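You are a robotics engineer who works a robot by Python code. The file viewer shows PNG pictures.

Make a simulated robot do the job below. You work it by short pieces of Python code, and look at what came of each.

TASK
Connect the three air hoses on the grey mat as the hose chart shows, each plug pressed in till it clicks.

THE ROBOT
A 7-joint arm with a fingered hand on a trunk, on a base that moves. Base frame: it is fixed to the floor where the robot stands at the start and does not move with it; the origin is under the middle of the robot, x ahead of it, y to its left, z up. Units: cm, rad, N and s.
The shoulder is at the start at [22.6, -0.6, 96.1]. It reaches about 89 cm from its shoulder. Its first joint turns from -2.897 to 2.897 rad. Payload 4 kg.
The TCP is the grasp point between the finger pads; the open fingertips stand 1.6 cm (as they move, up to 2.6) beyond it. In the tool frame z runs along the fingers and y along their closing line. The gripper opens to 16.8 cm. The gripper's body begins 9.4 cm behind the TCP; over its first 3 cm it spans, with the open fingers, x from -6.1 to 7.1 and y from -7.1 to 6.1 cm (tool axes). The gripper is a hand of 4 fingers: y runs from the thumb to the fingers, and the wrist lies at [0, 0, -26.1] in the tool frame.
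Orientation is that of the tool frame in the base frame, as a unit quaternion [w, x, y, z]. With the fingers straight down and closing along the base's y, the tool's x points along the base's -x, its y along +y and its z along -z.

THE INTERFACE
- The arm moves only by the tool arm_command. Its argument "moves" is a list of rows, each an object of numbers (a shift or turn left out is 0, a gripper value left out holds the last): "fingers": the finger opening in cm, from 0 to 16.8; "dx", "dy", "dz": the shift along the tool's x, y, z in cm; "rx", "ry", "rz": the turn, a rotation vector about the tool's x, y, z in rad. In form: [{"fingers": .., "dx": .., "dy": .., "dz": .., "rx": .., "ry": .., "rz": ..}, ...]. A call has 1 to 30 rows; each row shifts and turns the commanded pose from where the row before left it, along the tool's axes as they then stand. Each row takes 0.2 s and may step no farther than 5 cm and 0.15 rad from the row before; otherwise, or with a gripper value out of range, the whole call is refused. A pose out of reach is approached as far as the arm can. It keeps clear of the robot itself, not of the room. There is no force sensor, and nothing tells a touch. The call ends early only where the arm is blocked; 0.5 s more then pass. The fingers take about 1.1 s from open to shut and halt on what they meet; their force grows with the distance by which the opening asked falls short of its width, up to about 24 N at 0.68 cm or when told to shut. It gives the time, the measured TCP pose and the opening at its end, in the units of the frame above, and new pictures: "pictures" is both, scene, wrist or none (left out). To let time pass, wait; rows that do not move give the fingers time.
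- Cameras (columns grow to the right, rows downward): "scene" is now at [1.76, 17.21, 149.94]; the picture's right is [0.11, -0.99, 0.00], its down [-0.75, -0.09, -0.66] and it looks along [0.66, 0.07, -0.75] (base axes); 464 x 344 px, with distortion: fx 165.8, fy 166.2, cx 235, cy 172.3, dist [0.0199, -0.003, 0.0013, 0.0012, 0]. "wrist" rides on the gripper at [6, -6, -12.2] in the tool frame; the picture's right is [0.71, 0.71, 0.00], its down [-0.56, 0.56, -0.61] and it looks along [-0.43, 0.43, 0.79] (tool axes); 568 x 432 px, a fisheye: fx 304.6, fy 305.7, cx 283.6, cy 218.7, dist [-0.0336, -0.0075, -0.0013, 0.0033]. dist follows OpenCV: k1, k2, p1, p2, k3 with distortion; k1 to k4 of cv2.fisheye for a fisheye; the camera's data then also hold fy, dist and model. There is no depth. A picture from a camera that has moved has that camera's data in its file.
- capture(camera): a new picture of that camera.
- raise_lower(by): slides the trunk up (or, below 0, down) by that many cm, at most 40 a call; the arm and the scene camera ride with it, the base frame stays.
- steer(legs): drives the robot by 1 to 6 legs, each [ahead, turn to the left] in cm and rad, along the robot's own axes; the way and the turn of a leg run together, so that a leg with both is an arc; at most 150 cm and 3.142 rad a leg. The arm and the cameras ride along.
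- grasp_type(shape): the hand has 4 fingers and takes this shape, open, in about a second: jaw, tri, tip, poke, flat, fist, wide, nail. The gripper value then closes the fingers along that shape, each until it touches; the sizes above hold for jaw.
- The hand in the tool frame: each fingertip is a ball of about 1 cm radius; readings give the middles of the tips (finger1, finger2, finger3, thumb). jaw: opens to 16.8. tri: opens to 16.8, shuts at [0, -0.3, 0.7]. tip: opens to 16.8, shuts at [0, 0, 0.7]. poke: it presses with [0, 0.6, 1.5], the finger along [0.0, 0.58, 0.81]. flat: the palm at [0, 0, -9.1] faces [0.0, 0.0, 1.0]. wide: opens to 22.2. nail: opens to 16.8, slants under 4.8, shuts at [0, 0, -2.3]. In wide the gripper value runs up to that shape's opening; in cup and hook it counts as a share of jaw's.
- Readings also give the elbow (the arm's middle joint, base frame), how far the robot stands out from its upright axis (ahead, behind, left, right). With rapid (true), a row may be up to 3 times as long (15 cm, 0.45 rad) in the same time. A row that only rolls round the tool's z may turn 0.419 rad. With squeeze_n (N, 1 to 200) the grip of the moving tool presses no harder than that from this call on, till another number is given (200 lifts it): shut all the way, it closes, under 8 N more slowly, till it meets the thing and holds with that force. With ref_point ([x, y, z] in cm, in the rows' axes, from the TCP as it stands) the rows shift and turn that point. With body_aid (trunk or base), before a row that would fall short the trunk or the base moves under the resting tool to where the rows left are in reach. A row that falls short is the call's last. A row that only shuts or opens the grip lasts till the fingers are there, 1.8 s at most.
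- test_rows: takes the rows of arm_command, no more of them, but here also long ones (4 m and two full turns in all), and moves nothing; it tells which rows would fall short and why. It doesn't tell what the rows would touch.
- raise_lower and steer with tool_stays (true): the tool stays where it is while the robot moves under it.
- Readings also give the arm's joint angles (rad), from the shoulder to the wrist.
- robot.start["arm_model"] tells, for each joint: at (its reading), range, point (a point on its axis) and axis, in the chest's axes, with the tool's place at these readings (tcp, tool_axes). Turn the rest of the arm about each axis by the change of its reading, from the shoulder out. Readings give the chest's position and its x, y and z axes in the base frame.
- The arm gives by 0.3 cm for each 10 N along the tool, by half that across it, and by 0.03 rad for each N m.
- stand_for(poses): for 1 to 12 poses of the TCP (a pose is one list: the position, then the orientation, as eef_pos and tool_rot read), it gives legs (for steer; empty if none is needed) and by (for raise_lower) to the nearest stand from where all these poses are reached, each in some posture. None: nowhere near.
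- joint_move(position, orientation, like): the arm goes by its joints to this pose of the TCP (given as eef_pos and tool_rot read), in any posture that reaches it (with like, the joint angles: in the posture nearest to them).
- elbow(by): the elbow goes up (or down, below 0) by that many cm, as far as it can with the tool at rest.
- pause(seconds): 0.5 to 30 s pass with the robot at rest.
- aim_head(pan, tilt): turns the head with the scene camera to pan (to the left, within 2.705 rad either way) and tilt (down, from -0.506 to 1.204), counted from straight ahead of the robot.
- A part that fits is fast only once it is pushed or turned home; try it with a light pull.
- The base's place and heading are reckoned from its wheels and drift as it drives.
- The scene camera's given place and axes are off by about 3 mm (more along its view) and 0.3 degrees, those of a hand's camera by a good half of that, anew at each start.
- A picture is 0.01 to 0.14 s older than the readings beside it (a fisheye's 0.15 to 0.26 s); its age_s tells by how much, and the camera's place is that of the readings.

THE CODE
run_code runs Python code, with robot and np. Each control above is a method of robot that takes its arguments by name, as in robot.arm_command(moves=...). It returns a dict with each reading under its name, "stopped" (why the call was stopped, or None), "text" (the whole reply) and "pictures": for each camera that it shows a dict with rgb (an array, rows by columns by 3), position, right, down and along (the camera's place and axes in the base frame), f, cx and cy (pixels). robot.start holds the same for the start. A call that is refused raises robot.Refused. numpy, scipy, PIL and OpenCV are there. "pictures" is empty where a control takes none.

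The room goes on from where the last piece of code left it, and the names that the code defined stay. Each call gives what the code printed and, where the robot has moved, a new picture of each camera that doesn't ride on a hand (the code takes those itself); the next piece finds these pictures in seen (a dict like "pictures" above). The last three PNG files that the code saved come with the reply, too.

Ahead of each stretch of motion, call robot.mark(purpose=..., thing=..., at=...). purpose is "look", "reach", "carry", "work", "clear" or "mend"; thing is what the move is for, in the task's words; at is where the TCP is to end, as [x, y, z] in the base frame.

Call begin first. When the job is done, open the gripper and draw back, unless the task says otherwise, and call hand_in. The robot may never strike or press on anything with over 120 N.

Request:
begin()

```text
The code runs in /workdir/runs/start0.
time_s: 0.0
eef_pos: [29.7, 24.69, 115.55]
tool_rot: [0.0, 0.0, 1.0, 0.0]
gripper_width: 16.79
shape: jaw
fingertips: [[9.34, -0.06, 0.7], [0.0, 9.27, 0.83], [-9.36, -0.04, 0.71], [0.01, -9.26, 0.66]]
joint angles: [0.038, -1.333, -0.15, 1.452, 0.002, 1.84, -0.278]
elbow: [22.4, -1.06, 130.51]
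trunk travel left (down, up): [-52.5, 6.5]
robot x, y, heading: [-0.03, 0.11, -0.003]
stands out: [40.2, 25.5, 35.2, 26.7]
chest position: [-0.0, 0.05, 104.1]
chest axes: [[1.0, 0.0, 0.0], [0.0, 1.0, -0.0001], [0.0, 0.0001, 1.0]]
head pan, tilt: [0.113, 0.85]
at 0 s; pictures: scene
```

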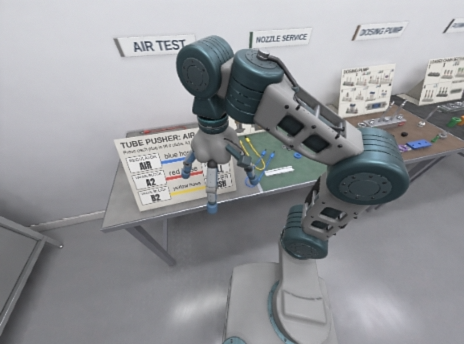

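```python
import pprint
from PIL import Image
for k,v in robot.start.items():
    if k!='pictures': print(k, ':', v)
def up(img,name,s=3,box=None):
    im=Image.fromarray(img)
    if box: im=im.crop(box)
    im=im.resize((int(im.width*s),int(im.height*s)),Image.LANCZOS); im.save(name)
r=robot.capture(camera='wrist')
w=r['pictures']['wrist']
print({k:v for k,v in w.items() if k!='rgb'})
up(w['rgb'],'w.png',2)
s=robot.start['pictures']['scene']
print({k:v for k,v in s.items() if k!='rgb'})
up(s['rgb'],'s.png',3)
```

```text
stopped : None
text : time_s: 0.0
eef_pos: [29.7, 24.69, 115.55]
tool_rot: [0.0, 0.0, 1.0, 0.0]
gripper_width: 16.79
shape: jaw
fingertips: [[9.34, -0.06, 0.7], [0.0, 9.27, 0.83], [-9.36, -0.04, 0.71], [0.01, -9.26, 0.66]]
joint angles: [0.038, -1.333, -0.15, 1.452, 0.002, 1.84, -0.278]
elbow: [22.4, -1.06, 130.51]
trunk travel left (down, up): [-52.5, 6.5]
robot x, y, heading: [-0.03, 0.11, -0.003]
stands out: [40.2, 25.5, 35.2, 26.7]
chest position: [-0.0, 0.05, 104.1]
chest axes: [[1.0, 0.0, 0.0], [0.0, 1.0, -0.0001], [0.0, 0.0001, 1.0]]
head pan, tilt: [0.113, 0.85]
time_s : 0.0
eef_pos : [29.7, 24.69, 115.55]
tool_rot : [0.0, 0.0, 1.0, 0.0]
gripper_width : 16.79
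shape : jaw
fingertips : [[9.34, -0.06, 0.7], [0.0, 9.27, 0.83], [-9.36, -0.04, 0.71], [0.01, -9.26, 0.66]]
joint angles : [0.038, -1.333, -0.15, 1.452, 0.002, 1.84, -0.278]
elbow : [22.4, -1.06, 130.51]
trunk travel left (down, up) : [-52.5, 6.5]
robot x, y, heading : [-0.03, 0.11, -0.003]
stands out : [40.2, 25.5, 35.2, 26.7]
chest position : [-0.0, 0.05, 104.1]
chest axes : [[1.0, 0.0, 0.0], [0.0, 1.0, -0.0001], [0.0, 0.0001, 1.0]]
head pan, tilt : [0.113, 0.85]
arm_model : {'at': [0.03805, -1.33291, -0.15027, 1.45246, 0.00175, 1.8394, -0.27768], 'range': [[-2.86234, 2.86234], [-2.35619, 2.35619], [-1.46608, 2.05949], [0.03491, 2.56563], [-1.46608, 1.46608], [-2.00713, 2.00713], [-3.00197, 3.00197]], 'point': [[6.0, -0.01, -15.97], [22.59, -0.64, -7.97], [22.59, -0.64, 0.01], [22.49, -1.0, 26.48], [27.78, 17.7, 35.56], [29.76, 24.64, 37.55], [29.76, 24.65, 30.55]], 'axis': [[0.0, 0.0001, -1.0], [0.0, 0.0001, -1.0], [-0.9622, 0.2724, 0.0], [-0.9622, 0.2724, 0.0], [0.0723, 0.2555, -0.9641], [-0.9617, 0.2741, 0.0005], [-0.0004, 0.0003, -1.0]], 'slides': [False, False, False, False, False, False, False], 'tcp': [29.75, 24.65, 11.47], 'tool_axes': [[-1.0, -0.0001, 0.0004], [-0.0001, 1.0, 0.0003], [-0.0004, 0.0003, -1.0]]}
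{'position': array([ 23.72,  18.52, 127.6 ]), 'right': array([-0.7071,  0.7071,  0.0015]), 'down': array([0.5585, 0.5571, 0.6145]), 'along': array([ 0.4337,  0.4354, -0.7889]), 'f': 304.6, 'cx': 283.6, 'cy': 218.7, 'fy': 305.7, 'dist': array([-0.0336, -0.0075, -0.0013,  0.0033]), 'model': 'fisheye', 'age_s': 0.179}
{'position': array([  1.76,  17.21, 149.94]), 'right': array([ 1.139e-01, -9.935e-01,  1.000e-04]), 'down': array([-0.7469, -0.0857, -0.6594]), 'along': array([ 0.6551,  0.075 , -0.7518]), 'f': 165.8, 'cx': 235.0, 'cy': 172.3, 'fy': 166.2, 'dist': array([ 0.0199, -0.003 ,  0.0013,  0.0012,  0.    ]), 'model': 'radial', 'age_s': 0.039}
at 0 s; pictures: w.png, s.png
```

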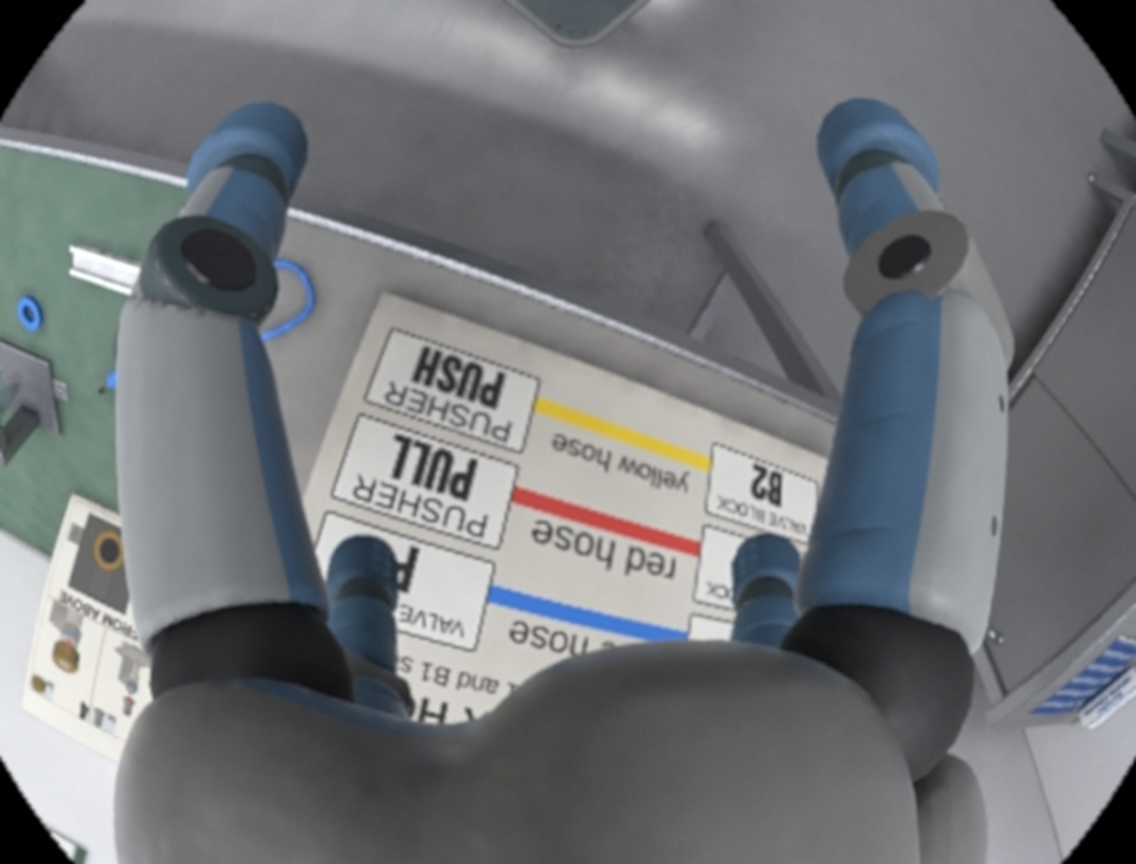

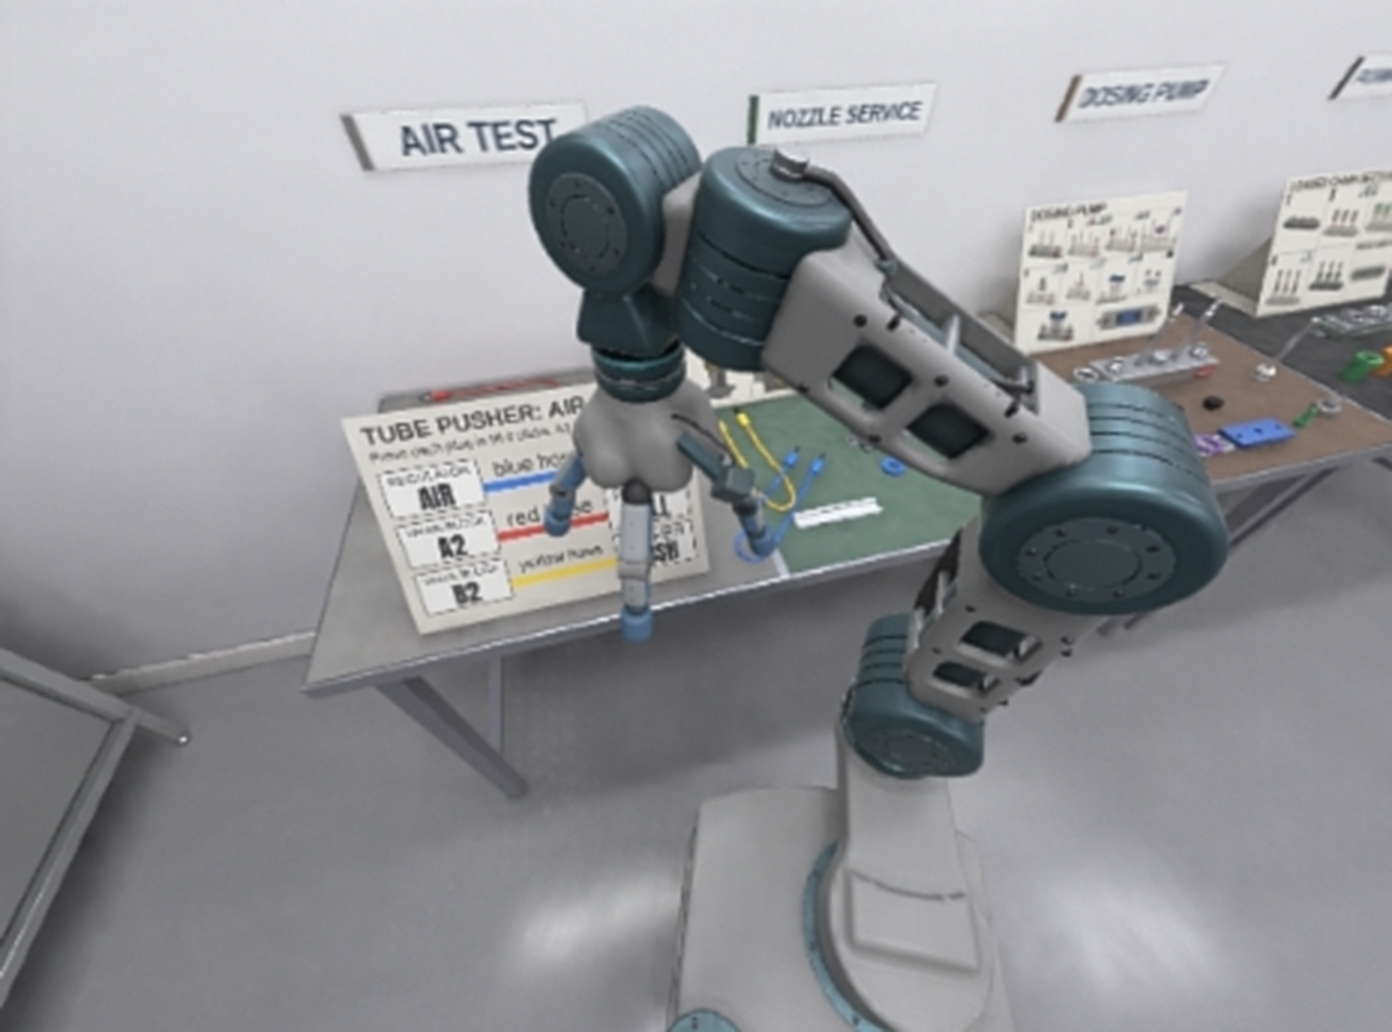

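```python
import cv2
from scipy.spatial.transform import Rotation as Rot
def camR(c): return np.array([c['right'],c['down'],c['along']]).T
def Kmat(c): return np.array([[c['f'],0,c['cx']],[0,c.get('fy',c['f']),c['cy']],[0,0,1.]])
def ray(c,uv):
    p=np.array(uv,float).reshape(-1,1,2)
    if c['model']=='fisheye': q=cv2.fisheye.undistortPoints(p,Kmat(c),np.array(c['dist'],float).reshape(4,1))
    else: q=cv2.undistortPoints(p,Kmat(c),np.array(c['dist'],float))
    q=q.reshape(-1,2); d=np.c_[q,np.ones(len(q))]@camR(c).T
    d/=np.linalg.norm(d,axis=1)[:,None]
    return d[0] if np.ndim(uv)==1 else d
def proj(c,P):
    P=np.array(P,float); one=P.ndim==1
    X=(P.reshape(-1,3)-c['position'])@camR(c)
    if c['model']=='fisheye':
        r=np.hypot(X[:,0],X[:,1]); th=np.arctan2(r,X[:,2]); k=c['dist']
        td=th*(1+k[0]*th**2+k[1]*th**4+k[2]*th**6+k[3]*th**8)
        uv=np.c_[c['f']*td*X[:,0]/np.maximum(r,1e-9)+c['cx'],c['fy']*td*X[:,1]/np.maximum(r,1e-9)+c['cy']]
    else:
        uv=cv2.projectPoints(X,np.zeros(3),np.zeros(3),Kmat(c),np.array(c['dist'],float))[0].reshape(-1,2)
    return uv[0] if one else uv
def onz(c,uv,z):
    d=ray(c,uv); return c['position']+d*((z-c['position'][2])/d[...,2])[...,None] if np.ndim(d)>1 else c['position']+d*(z-c['position'][2])/d[2]
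def tri(*obs):
    A=np.zeros((3,3));b=np.zeros(3)
    for c,uv in obs:
        d=ray(c,uv);M=np.eye(3)-np.outer(d,d);A+=M;b+=M@c['position']
    P=np.linalg.solve(A,b)
    return P,[np.round(proj(c,P)-uv,1) for c,uv in obs]
np.set_printoptions(precision=2,suppress=True,linewidth=150)
s0=s;w0=w
up(s['rgb'],'s.png',7,(95,105,305,240))
print(tri((s0,(421/3,633/3)),(w0,(850/2,490/2))))
print(tri((s0,(709/3,572/3)),(w0,(385/2,293/2))))
print(tri((s0,(893/3,466/3)),(w0,(29/2,314/2))))
print(tri((s0,(513/3,582/3)),(w0,(710/2,464/2))))
print(tri((s0,(522/3,796/3)),(w0,(711/2,228/2))))
```

```text
(array([28.81, 56.66, 93.65]), [array([-0.9, -2.7]), array([ 1.2, -6.5])])
(array([47.8 , 21.87, 83.75]), [array([-0.1, -0. ]), array([-0.1, -0.1])])
(array([73.51, -9.55, 86.85]), [array([-0.1, -0.5]), array([ 0.5, -1.3])])
(array([37.34, 48.12, 91.88]), [array([0.1, 0.1]), array([-0. ,  0.4])])
(array([30.35, 73.24, -8.99]), [array([-0.5, -0.4]), array([-0.4, -1. ])])
at 0 s; pictures: s.png
```

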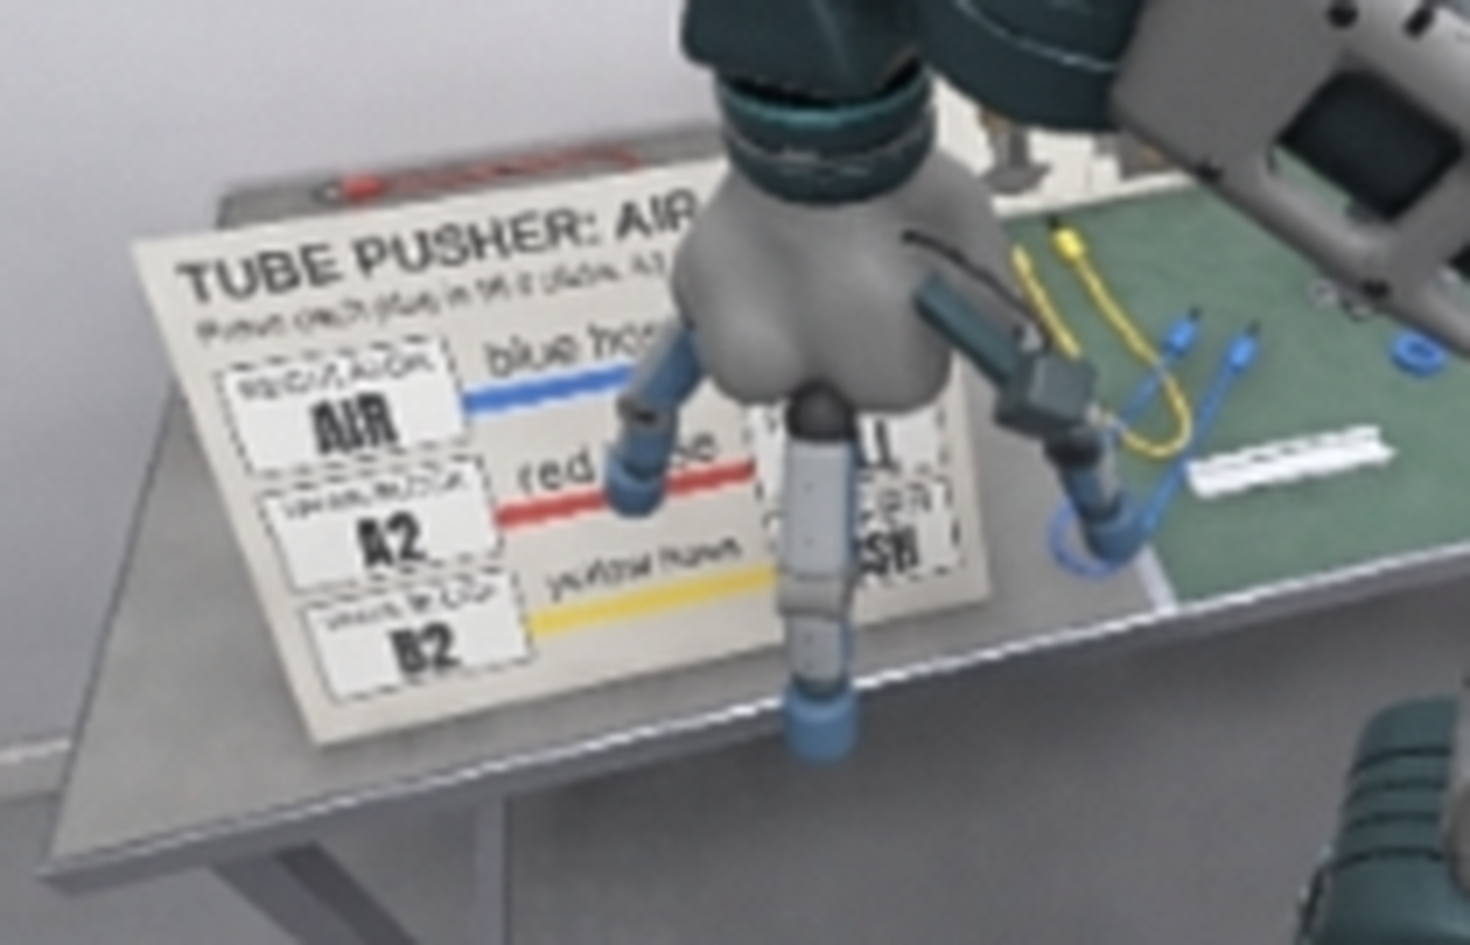

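```python
def z7(u,v): return (95+(u+.5)/7-.5,105+(v+.5)/7-.5)
for n,p in dict(tableFL=(45,878),tableBL=(222,192),tableB2=(715,125),tableF2=(1172,612),tableF3=(1465,545),chartBL=(317,743),chartBR=(988,597),red=(360,187),red2=(630,155),yel1=(1070,243),yel2=(1020,262),yelU=(1160,455),bl1=(1180,338),bl2=(1240,353),blU=(1085,575),greenB=(1100,203)).items():
    print(n,onz(s0,z7(*p),84.5))
BL=onz(s0,z7(317,743),84.5);BR=onz(s0,z7(988,597),84.5)
e=(BR-BL)/np.linalg.norm(BR-BL);print(e,np.linalg.norm(BR-BL))
d=ray(s0,z7(132,243)); t=((BL-s0['position'])@e)/(d@e); print('chart TL',s0['position']+t*d)
print(robot.stand_for(poses=[[60,50,95,0,0,1,0],[80,10,90,0,0,1,0]]))
```

```text
tableFL [22.42 73.44 84.5 ]
tableBL [85.82 99.29 84.5 ]
tableB2 [102.47  56.18  84.5 ]
tableF2 [47.92  9.59 84.5 ]
tableF3 [ 56.07 -10.96  84.5 ]
chartBL [32.12 62.31 84.5 ]
chartBR [47.71 22.12 84.5 ]
red [88.11 86.84 84.5 ]
red2 [96.3  63.08 84.5 ]
yel1 [87.34 19.07 84.5 ]
yel2 [84.12 23.32 84.5 ]
yelU [62.23 10.59 84.5 ]
bl1 [75.64  9.12 84.5 ]
bl2 [74.36  4.21 84.5 ]
blU [50.33 15.62 84.5 ]
greenB [93.71 16.66 84.5 ]
[ 0.36 -0.93  0.  ] 43.10392926635012
chart TL [ 46.52  67.9  111.3 ]
{'stopped': None, 'text': 'legs: [[0.0, 0.785], [21.21, 0.0], [0.0, -0.785]]\nby: 0.0', 'legs': [[0.0, 0.785], [21.21, 0.0], [0.0, -0.785]], 'by': 0.0, 'pictures': {}}
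at 0 s; pictures: scene
```

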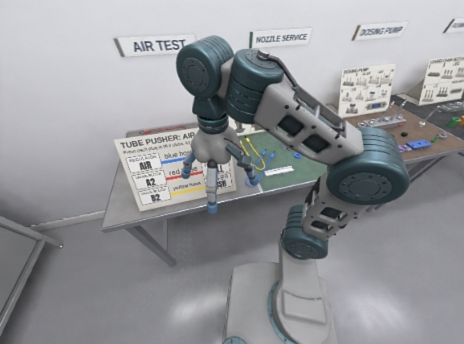

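```python
robot.mark(purpose='look',thing='room at the left end of the table',at=[29.7,24.7,115.5])
r=robot.aim_head(pan=1.2,tilt=0.75)
s1=r['pictures']['scene']; up(s1['rgb'],'s.png',3)
print(r['text'])
```

```text
time_s: 1.7
eef_pos: [29.7, 24.69, 115.55]
tool_rot: [0.0, 0.0, 1.0, 0.0]
gripper_width: 16.79
shape: jaw
fingertips: [[9.34, -0.06, 0.7], [0.0, 9.27, 0.83], [-9.36, -0.04, 0.71], [0.01, -9.26, 0.66]]
joint angles: [0.038, -1.333, -0.15, 1.452, 0.002, 1.84, -0.278]
elbow: [22.4, -1.06, 130.51]
trunk travel left (down, up): [-52.5, 6.5]
robot x, y, heading: [-0.03, 0.11, -0.003]
stands out: [40.2, 25.5, 35.2, 26.7]
chest position: [-0.0, 0.05, 104.1]
chest axes: [[1.0, 0.0, 0.0], [0.0, 1.0, -0.0001], [0.0, 0.0001, 1.0]]
head pan, tilt: [1.201, 0.75]
at 2 s; pictures: scene, s.png
```

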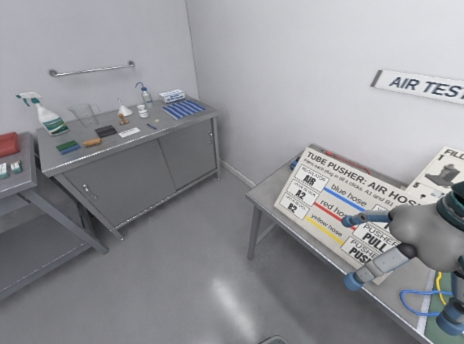

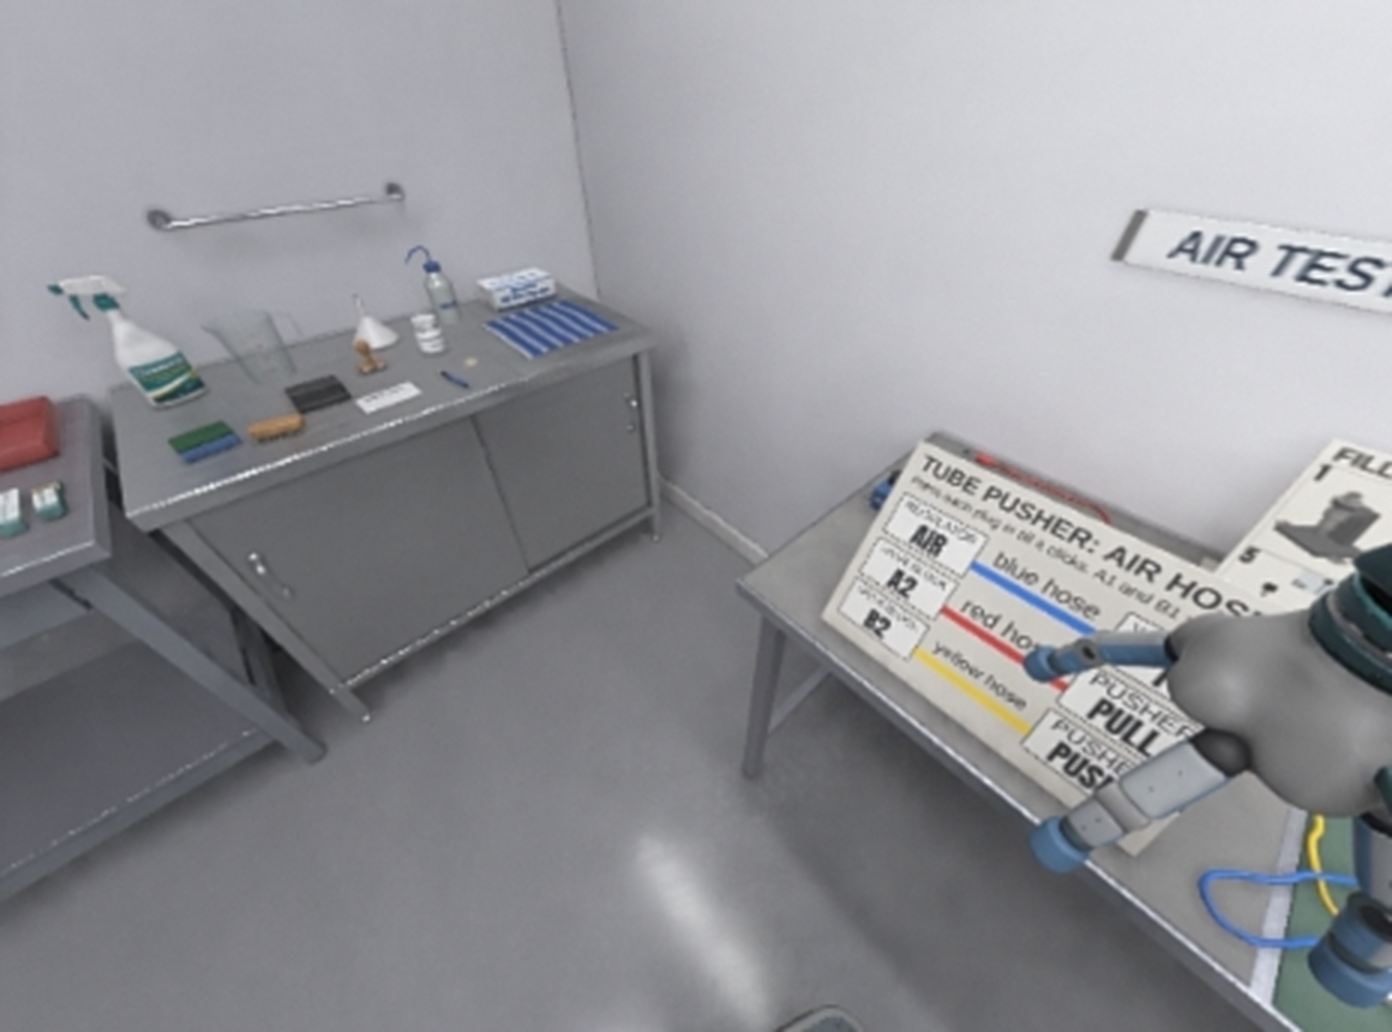

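```python
print({k:v for k,v in s1.items() if k!='rgb'})
O=np.array([22.42,73.44,0]); th0=0.38
U=np.array([np.sin(th0),-np.cos(th0),0]);V=np.array([np.cos(th0),np.sin(th0),0]);Z=np.array([0,0,1.])
def T(P): P=np.array(P)-O; return np.array([P@U,P@V,P[2]])
def B(u,v,z): return O+u*U+v*V+z*Z
def p3(u,v): return ((u+.5)/3-.5,(v+.5)/3-.5)
for n,p,z in [('cabfoot1',(366,719),0),('cabfoot2',(657,539),0),('tabfoot',(750,777),0),('wall1',(665,492),0),('wall2',(760,563),0),('cart',(318,760),0),('tabFL',(738,583),84.5),('tabBL',(937,432),84.5),('tabF',(1250,1000),84.5),('chBL',(822,617),84.5),('chBR',(1137,855),84.5),('blue thing',(880,495),86)]:
    P=onz(s1,p3(*p),z);print(n,P,T(P))
for n,a,b in [('chartTL',z7(132,243),p3(921,441)),('tabFL',z7(45,878),p3(738,583)),('chBL',z7(317,743),p3(822,617)),('chBR',z7(988,597),p3(1137,855)),('red',z7(360,187),p3(985,460))]:
    P,e=tri((s0,a),(s1,b));print(n,P,T(P),e)
up(s1['rgb'],'s.png',7,(270,130,464,300))
```

```text
{'position': array([ -3.  ,  24.04, 150.75]), 'right': array([ 0.93, -0.36,  0.  ]), 'down': array([-0.25, -0.64, -0.73]), 'along': array([ 0.26,  0.68, -0.68]), 'f': 165.8, 'cx': 235.0, 'cy': 172.3, 'fy': 166.2, 'dist': array([ 0.02, -0.  ,  0.  ,  0.  ,  0.  ]), 'model': 'radial', 'age_s': 0.017}
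cabfoot1 [-74.99 128.32   0.  ] [-87.1  -70.11   0.  ]
cabfoot2 [ 31.33 169.98   0.  ] [-86.34  44.09   0.  ]
tabfoot [28.16 69.85  0.  ] [5.46 4.   0.  ]
wall1 [ 43.96 198.26   0.  ] [-107.92   66.3     0.  ]
wall2 [ 66.2  141.88   0.  ] [-47.32  66.04   0.  ]
cart [-86.51 119.97   0.  ] [-83.62 -83.9    0.  ]
tabFL [21.91 73.07 84.5 ] [ 0.16 -0.61 84.5 ]
tabBL [84.77 98.27 84.5 ] [ 0.07 67.11 84.5 ]
tabF [46.47  9.74 84.5 ] [68.08 -1.29 84.5 ]
chBL [31.64 61.81 84.5 ] [14.22  4.25 84.5 ]
chBR [47.66 21.54 84.5 ] [57.56  4.18 84.5 ]
blue thing [57.   82.41 86.  ] [ 4.5  35.44 86.  ]
chartTL [ 45.97  67.39 111.43] [ 14.36  19.63 111.43] [array([0.2, 0.7]), array([ 0.4, -0.6])]
tabFL [22.33 73.61 84.04] [-0.19 -0.02 84.04] [array([0.1, 0.6]), array([ 0.3, -0.4])]
chBL [31.41 61.44 85.47] [14.47  3.9  85.47] [array([0.1, 0.6]), array([ 0.3, -0.5])]
chBR [44.61 21.75 88.69] [56.23  1.43 88.69] [array([0.1, 0.3]), array([ 0.2, -0.4])]
red [81.25 81.41 89.23] [14.42 57.59 89.23] [array([0.2, 0.6]), array([ 0.4, -0.5])]
at 2 s; pictures: s.png
```

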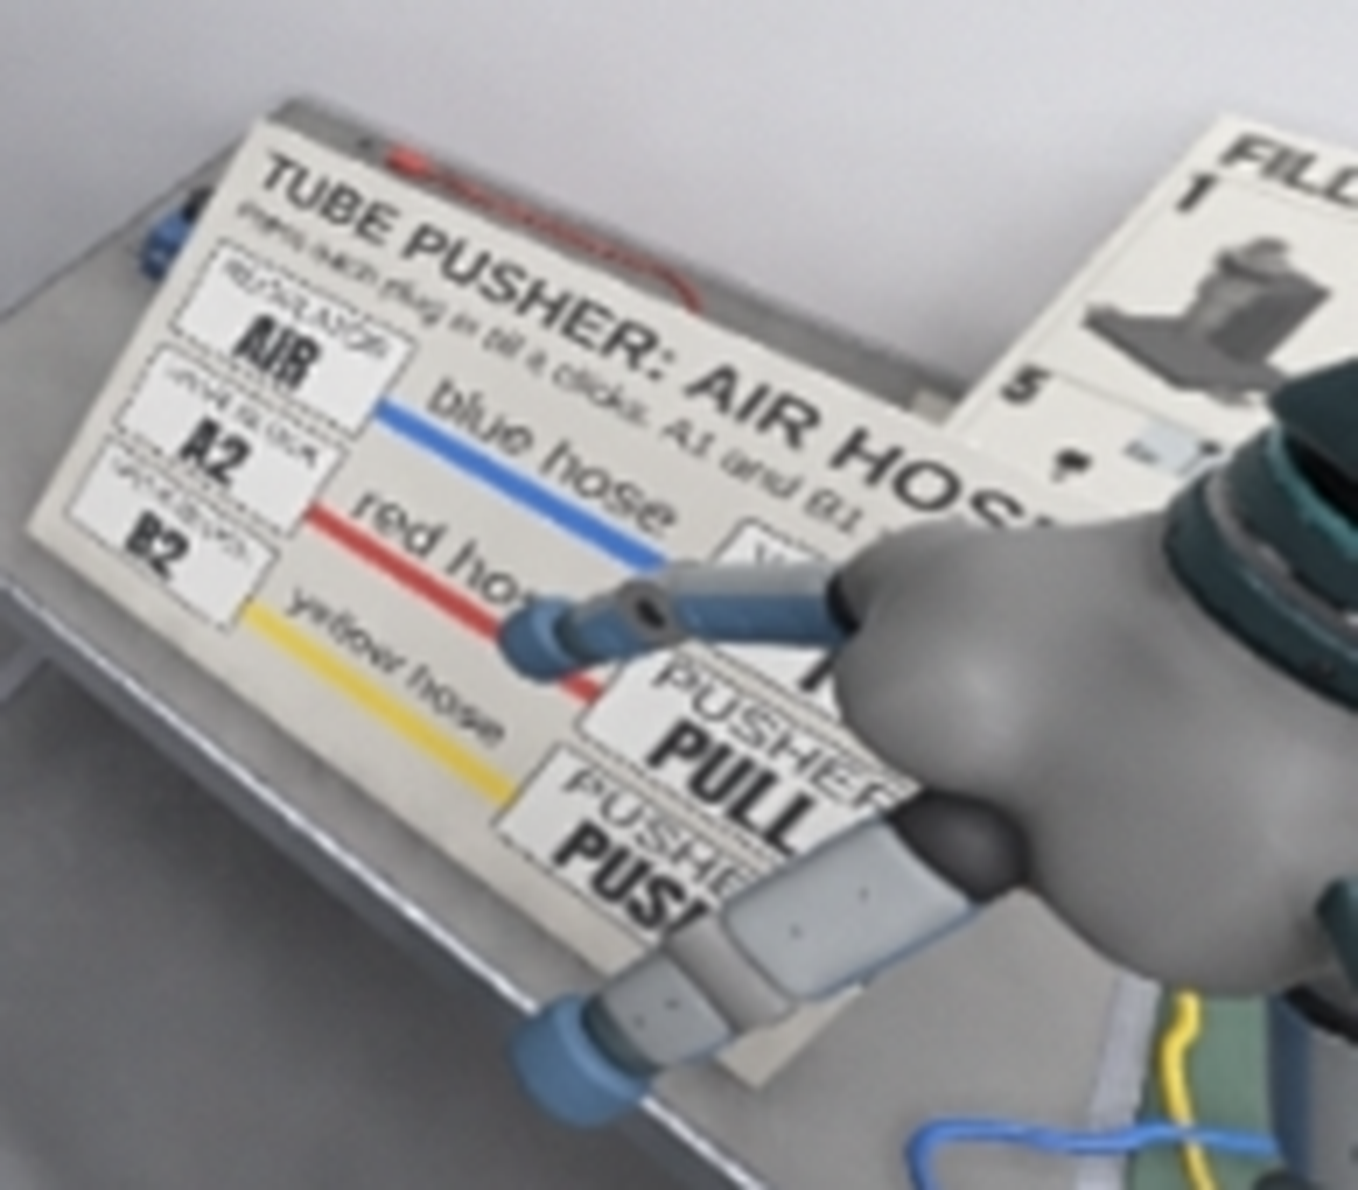

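```python
for n,p,zs in [('baseFL',(702,800),(20,30,40)),('baseF',(800,786),(20,30,40)),('baseR',(1010,1030),(20,30,40)),('baseL',(672,1000),(20,30,40)),('ringL',(805,920),(85,88)),('ringF',(835,842),(85,88)),('ringR',(990,900),(85,88)),('linkFL',(838,735),(92,96)),('linkFR',(950,780),(92,96)),('J3L',(862,650),(104,)),('J3R',(980,740),(104,))]:
    print(n,[onz(s0,p3(*p),z) for z in zs])
AM=robot.start['arm_model']
AQ=np.array(AM['at']);AP=np.array(AM['point']);AA=np.array(AM['axis']);AA/=np.linalg.norm(AA,axis=1)[:,None]
ATCP=np.array(AM['tcp']);AR=np.array(AM['tool_axes']).T; RNG=np.array(AM['range'])
def rotv(a,t):
    K=np.array([[0,-a[2],a[1]],[a[2],0,-a[0]],[-a[1],a[0],0]]);return np.eye(3)+np.sin(t)*K+(1-np.cos(t))*K@K
def fk(q):
    R=np.eye(3);t=np.zeros(3);pts=[];axs=[]
    for i in range(7):
        pts.append(R@AP[i]+t);axs.append(R@AA[i])
        Ri=rotv(AA[i],q[i]-AQ[i]); t=R@(AP[i]-Ri@AP[i])+t; R=R@Ri
    return R@ATCP+t,R@AR,np.array(pts),np.array(axs)
p,R,pts,axs=fk(np.zeros(7));print(p,R,pts,axs,sep='\n')
print(fk([0,0,np.pi/2,0.035,0,0,0])[2])
up(s0['rgb'],'s.png',6,(200,170,400,344))
```

```text
baseFL [array([28.98, 21.29, 20.  ]), array([26.88, 20.97, 30.  ]), array([24.79, 20.66, 40.  ])]
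baseF [array([34.53, -1.23, 20.  ]), array([32.01,  0.19, 30.  ]), array([29.49,  1.61, 40.  ])]
baseR [array([ -0.45, -38.16,  20.  ]), array([ -0.28, -33.9 ,  30.  ]), array([ -0.11, -29.64,  40.  ])]
baseL [array([-4.02, 23.01, 20.  ]), array([-3.58, 22.56, 30.  ]), array([-3.13, 22.12, 40.  ])]
ringL [array([ 6.05,  7.68, 85.  ]), array([ 5.85,  8.12, 88.  ])]
ringF [array([13.06,  4.26, 85.  ]), array([12.54,  4.86, 88.  ])]
ringR [array([  9.97, -11.19,  85.  ]), array([ 9.59, -9.87, 88.  ])]
linkFL [array([22.01,  4.71, 92.  ]), array([20.61,  5.57, 96.  ])]
linkFR [array([18.85, -6.65, 92.  ]), array([17.67, -5.01, 96.  ])]
J3L [array([ 26.27,   4.43, 104.  ])]
J3R [array([ 18.9 ,  -4.98, 104.  ])]
[22.6  -0.02 80.95]
[[ 0. -1. -0.]
 [ 1.  0. -0.]
 [ 0. -0.  1.]]
[[  6.    -0.01 -15.97]
 [ 22.6   -0.01  -7.97]
 [ 22.6   -0.01   0.01]
 [ 26.2   -0.01  26.24]
 [ 22.6   -0.01  47.38]
 [ 22.6   -0.01  54.87]
 [ 22.59  -0.01  61.87]]
[[ 0.  0. -1.]
 [ 0.  0. -1.]
 [-0.  1.  0.]
 [-0.  1.  0.]
 [ 1.  0.  0.]
 [-0.  1.  0.]
 [-0. -0.  1.]]
[[  6.    -0.01 -15.97]
 [ 22.6   -0.01  -7.97]
 [ 22.6   -0.01   0.01]
 [ 48.83  -0.01  -3.59]
 [ 70.09  -0.    -0.73]
 [ 77.57  -0.01  -0.99]
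 [ 84.57  -0.01  -1.23]]
at 2 s; pictures: s.png
```

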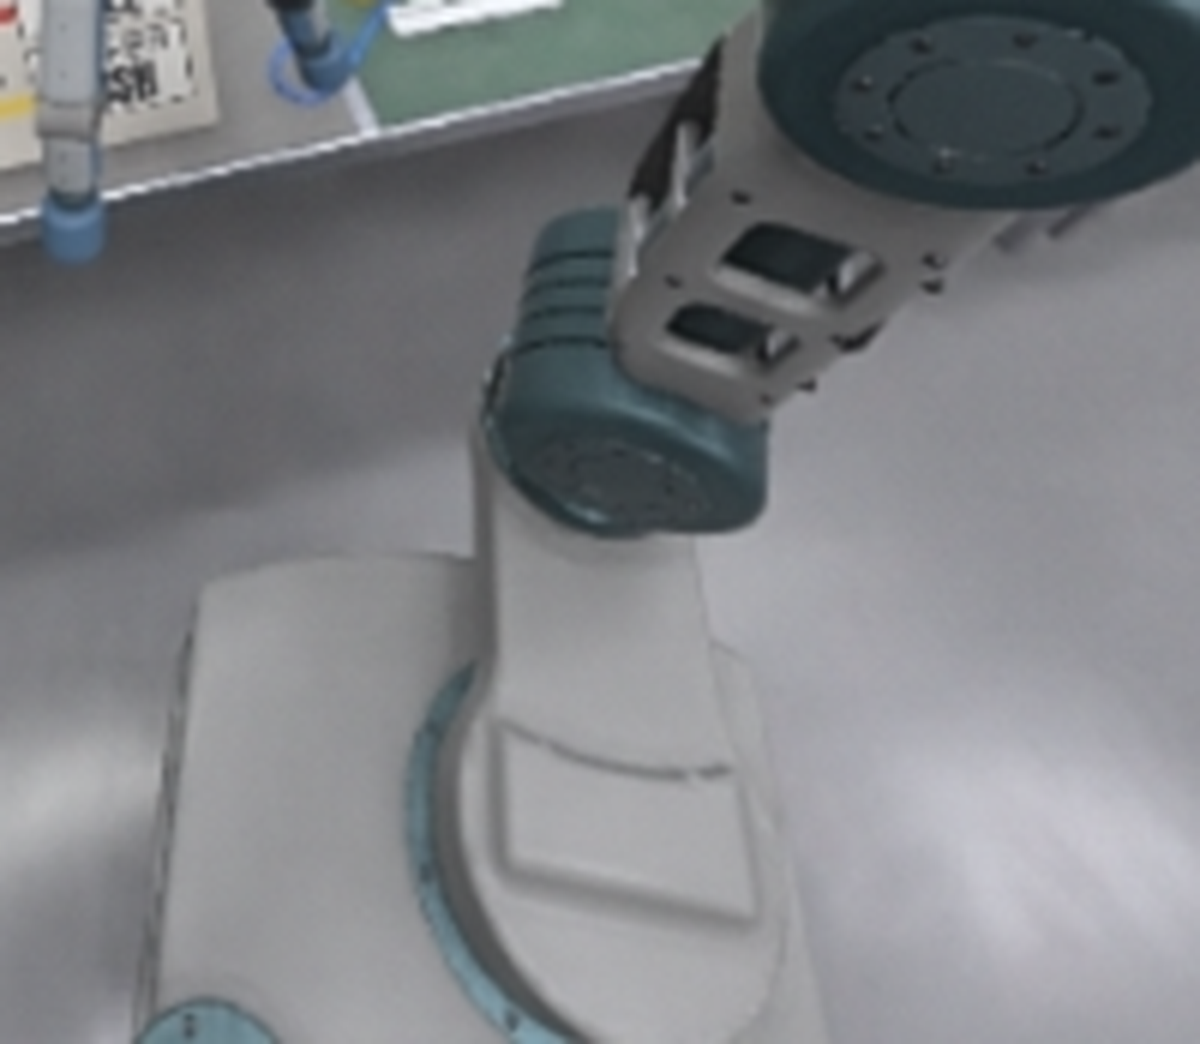

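```python
robot.mark(purpose='reach',thing='air hoses on the grey mat',at=[40,38,122])
r=robot.raise_lower(by=6.4)
r=robot.steer(legs=[[21,0.38]])
print(r['stopped'])
r=robot.aim_head(pan=0.0,tilt=0.9)
print(r['text'])
s2=r['pictures']['scene']; up(s2['rgb'],'s.png',3)
w2=robot.capture(camera='wrist')['pictures']['wrist']; up(w2['rgb'],'w.png',2)
print(T(r['eef_pos']),T(r['chest position']))
```

```text
None
time_s: 6.9
eef_pos: [38.44, 38.12, 122.0]
tool_rot: [0.0, -0.194, 0.981, 0.0]
gripper_width: 16.79
shape: jaw
fingertips: [[9.34, -0.06, 0.7], [0.0, 9.27, 0.83], [-9.36, -0.04, 0.71], [0.01, -9.26, 0.66]]
joint angles: [0.031, -1.325, -0.152, 1.447, 0.002, 1.847, -0.279]
elbow: [41.53, 11.92, 136.82]
trunk travel left (down, up): [-58.8, 0.2]
robot x, y, heading: [20.34, 3.94, 0.391]
stands out: [40.3, 25.6, 35.2, 26.7]
chest position: [20.31, 4.04, 110.33]
chest axes: [[0.9258, 0.3781, 0.0], [-0.3781, 0.9258, -0.0001], [0.0, 0.0001, 1.0]]
head pan, tilt: [0.002, 0.902]
[ 38.74   1.78 122.  ] [ 63.67 -27.7  110.33]
at 7 s; pictures: scene, s.png, w.png
```

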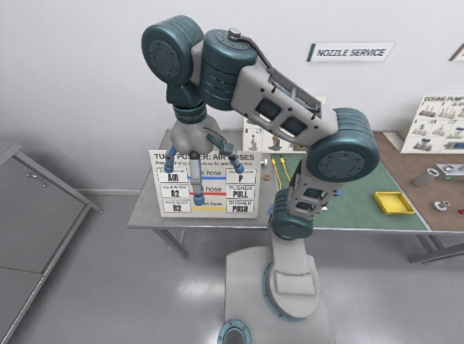

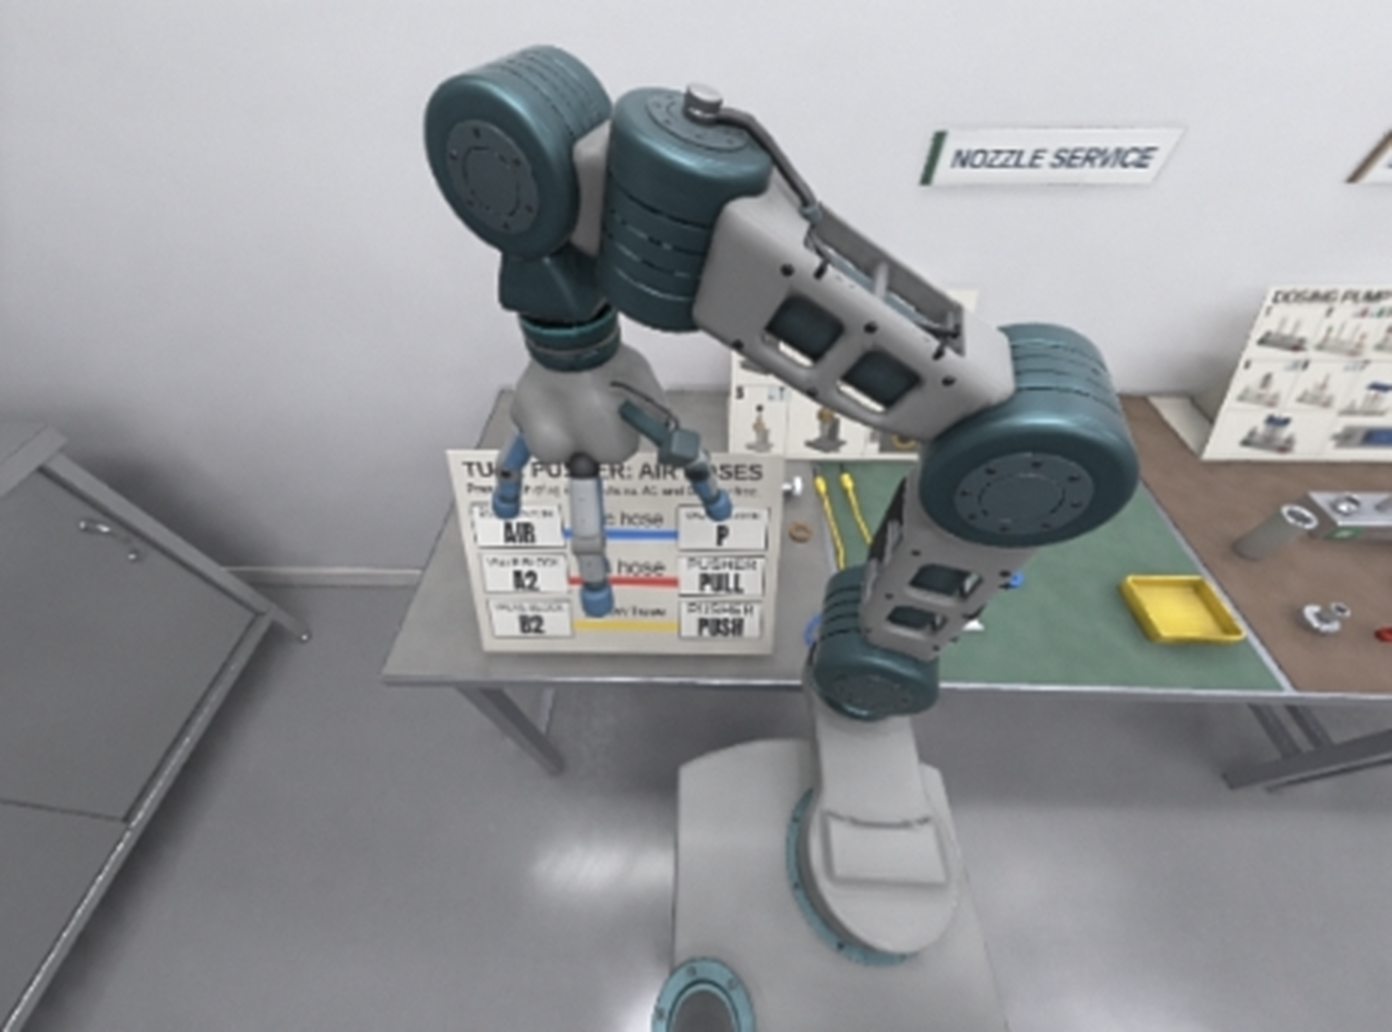

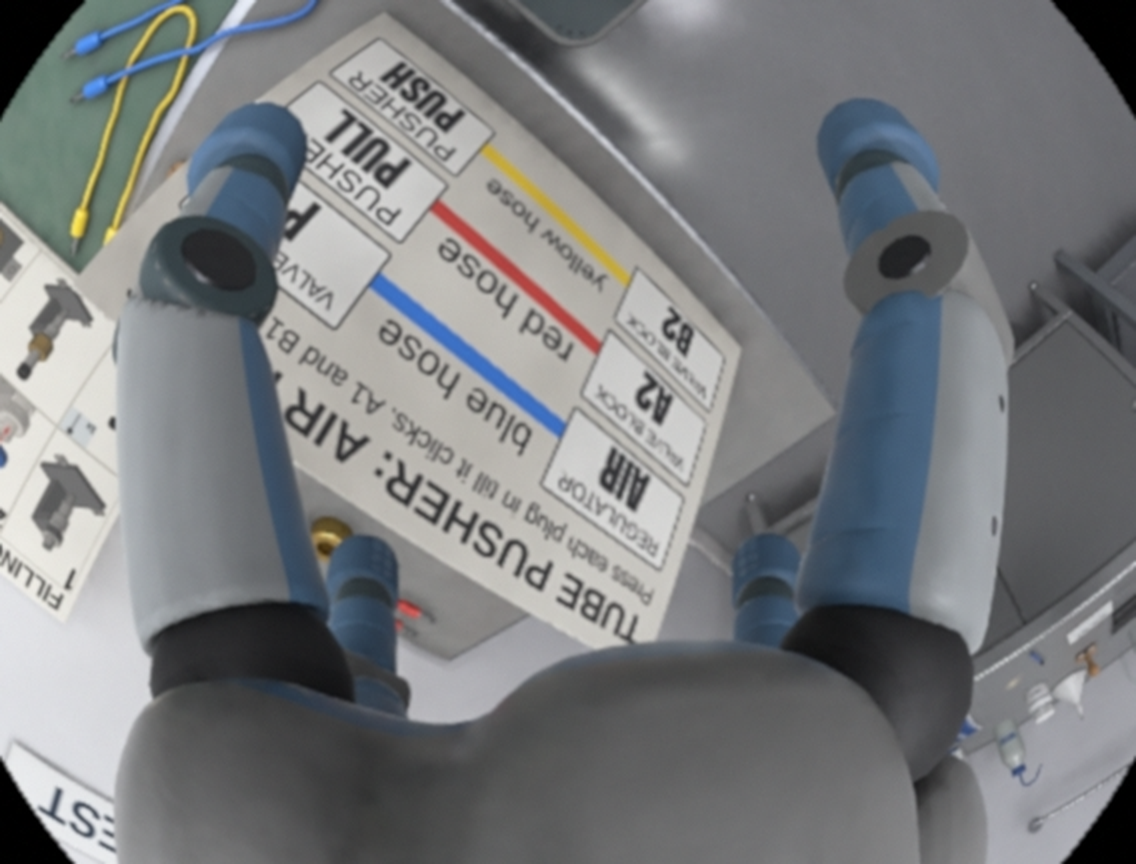

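```python
last=r
def q2R(q): return Rot.from_quat([q[1],q[2],q[3],q[0]]).as_matrix()
def R2q(R):
    q=Rot.from_matrix(R).as_quat(); return [float(q[3]),float(q[0]),float(q[1]),float(q[2])]
def pose(r=None):
    r=r or last; return np.array(r['eef_pos'],float),q2R(r['tool_rot'])
def rows_from(poses,start=None,fing=None):
    p,R=start or pose(); rows=[]
    for i,(p2,R2) in enumerate(poses):
        d=R.T@(p2-p); rv=Rot.from_matrix(R.T@R2).as_rotvec()
        row=dict(dx=float(d[0]),dy=float(d[1]),dz=float(d[2]),rx=float(rv[0]),ry=float(rv[1]),rz=float(rv[2]))
        if fing is not None and fing[i] is not None: row['fingers']=float(fing[i])
        rows.append(row); p,R=p2,R2
    return rows
def path(wps,step=4.0,rstep=0.12,start=None,smooth=True):
    """poses through the waypoints [(p,R)], corners rounded, eased at both ends"""
    p,R=start or pose(); P=[p];Q=[R];S=[0.]
    for p2,R2 in wps:
        rv=Rot.from_matrix(R.T@R2).as_rotvec(); L=max(np.linalg.norm(p2-p)/step,np.linalg.norm(rv)/rstep,1e-6)
        n=max(2,int(L*10))
        for k in range(1,n+1):
            P.append(p+(p2-p)*k/n);Q.append(R@Rot.from_rotvec(rv*k/n).as_matrix());S.append(S[-1]+L/n)
        p,R=p2,R2
    P=np.array(P);S=np.array(S);tot=S[-1]
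    n=max(1,int(np.ceil(tot))+(1 if tot>2 else 0))
    wts=np.ones(n)
    if n>2: wts[0]=wts[-1]=0.5
    ss=np.cumsum(wts)/wts.sum()*tot
    from scipy.spatial.transform import Slerp
    sl=Slerp(S,Rot.from_matrix(np.array(Q))); out=[]
    for s_ in ss:
        h=min(0.7,s_,tot-s_) if smooth else 0
        xs=np.clip(s_+np.linspace(-h,h,7),0,tot)
        pp=np.array([np.interp(xs,S,P[:,j]).mean() for j in range(3)])
        out.append((pp,sl(xs).mean().as_matrix()))
    return out
def show(r):
    p,R=pose(r)
    print('t',r['time_s'],'stopped',r['stopped'],'tcp',p,'T',T(p),'w',r['gripper_width'],'q',r['joint angles'],'elbowT',T(r['elbow']),'trunk',r['trunk travel left (down, up)'])
def go(wps,step=4.0,rstep=0.12,fingers=None,pictures=None,**kw):
    global last
    ps=path(wps,step,rstep)
    f=None
    if fingers is not None:
        f=list(np.linspace(last['gripper_width'],fingers,len(ps)+1)[1:].clip(0,16.8))
    rows=rows_from(ps,fing=f)
    for i in range(0,len(rows),30):
        last=robot.arm_command(moves=rows[i:i+30],**kw)
        if last['stopped']: print(last['text']);break
    show(last)
    p,R=pose(); print('  err',p-wps[-1][0],np.round(Rot.from_matrix(R@wps[-1][1].T).as_rotvec(),3))
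    return last
def test(wps,step=4.0,rstep=0.12):
    rows=rows_from(path(wps,step,rstep))
    if len(rows)>30: rows=rows_from(wps)
    t=robot.test_rows(moves=rows);print(len(rows),t['text'])
def wrist(name='w.png',s=2,box=None):
    c=robot.capture(camera='wrist')['pictures']['wrist']; up(c['rgb'],name,s,box); return c
p,R=pose()
tgt=B(48,33,121)
test([(tgt,R)])
```

```text
10 every row is in reach
fingertips at the last pose, as now bent (base frame): [[62.3, 37.5, 120.3], [67.4, 49.6, 120.3], [79.5, 44.5, 120.3], [74.4, 32.4, 120.3]]
at 7 s; pictures: scene
```

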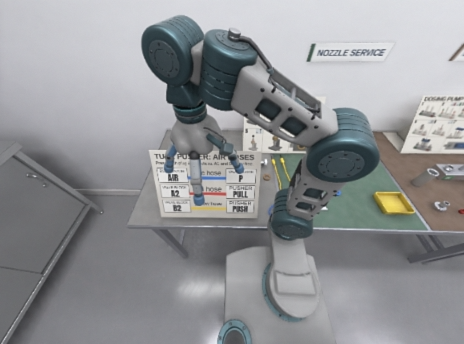

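```python
robot.mark(purpose='look',thing='ports behind the hose chart',at=list(map(float,tgt)))
go([(tgt,R)])
w3=wrist(s=2.5)
s3=robot.capture(camera='scene')['pictures']['scene']
```

```text
t 9.8 stopped None tcp [ 70.71  40.95 120.99] T [ 48.08  32.79 120.99] w 16.79 q [-0.286, 0.028, 0.499, 0.639, 0.003, 2.005, -1.316] elbowT [ 54.65   8.93 131.79] trunk [-58.8, 0.2]
  err [-0.16 -0.15 -0.01] [-0.  0.  0.]
at 10 s; pictures: scene, w.png
```

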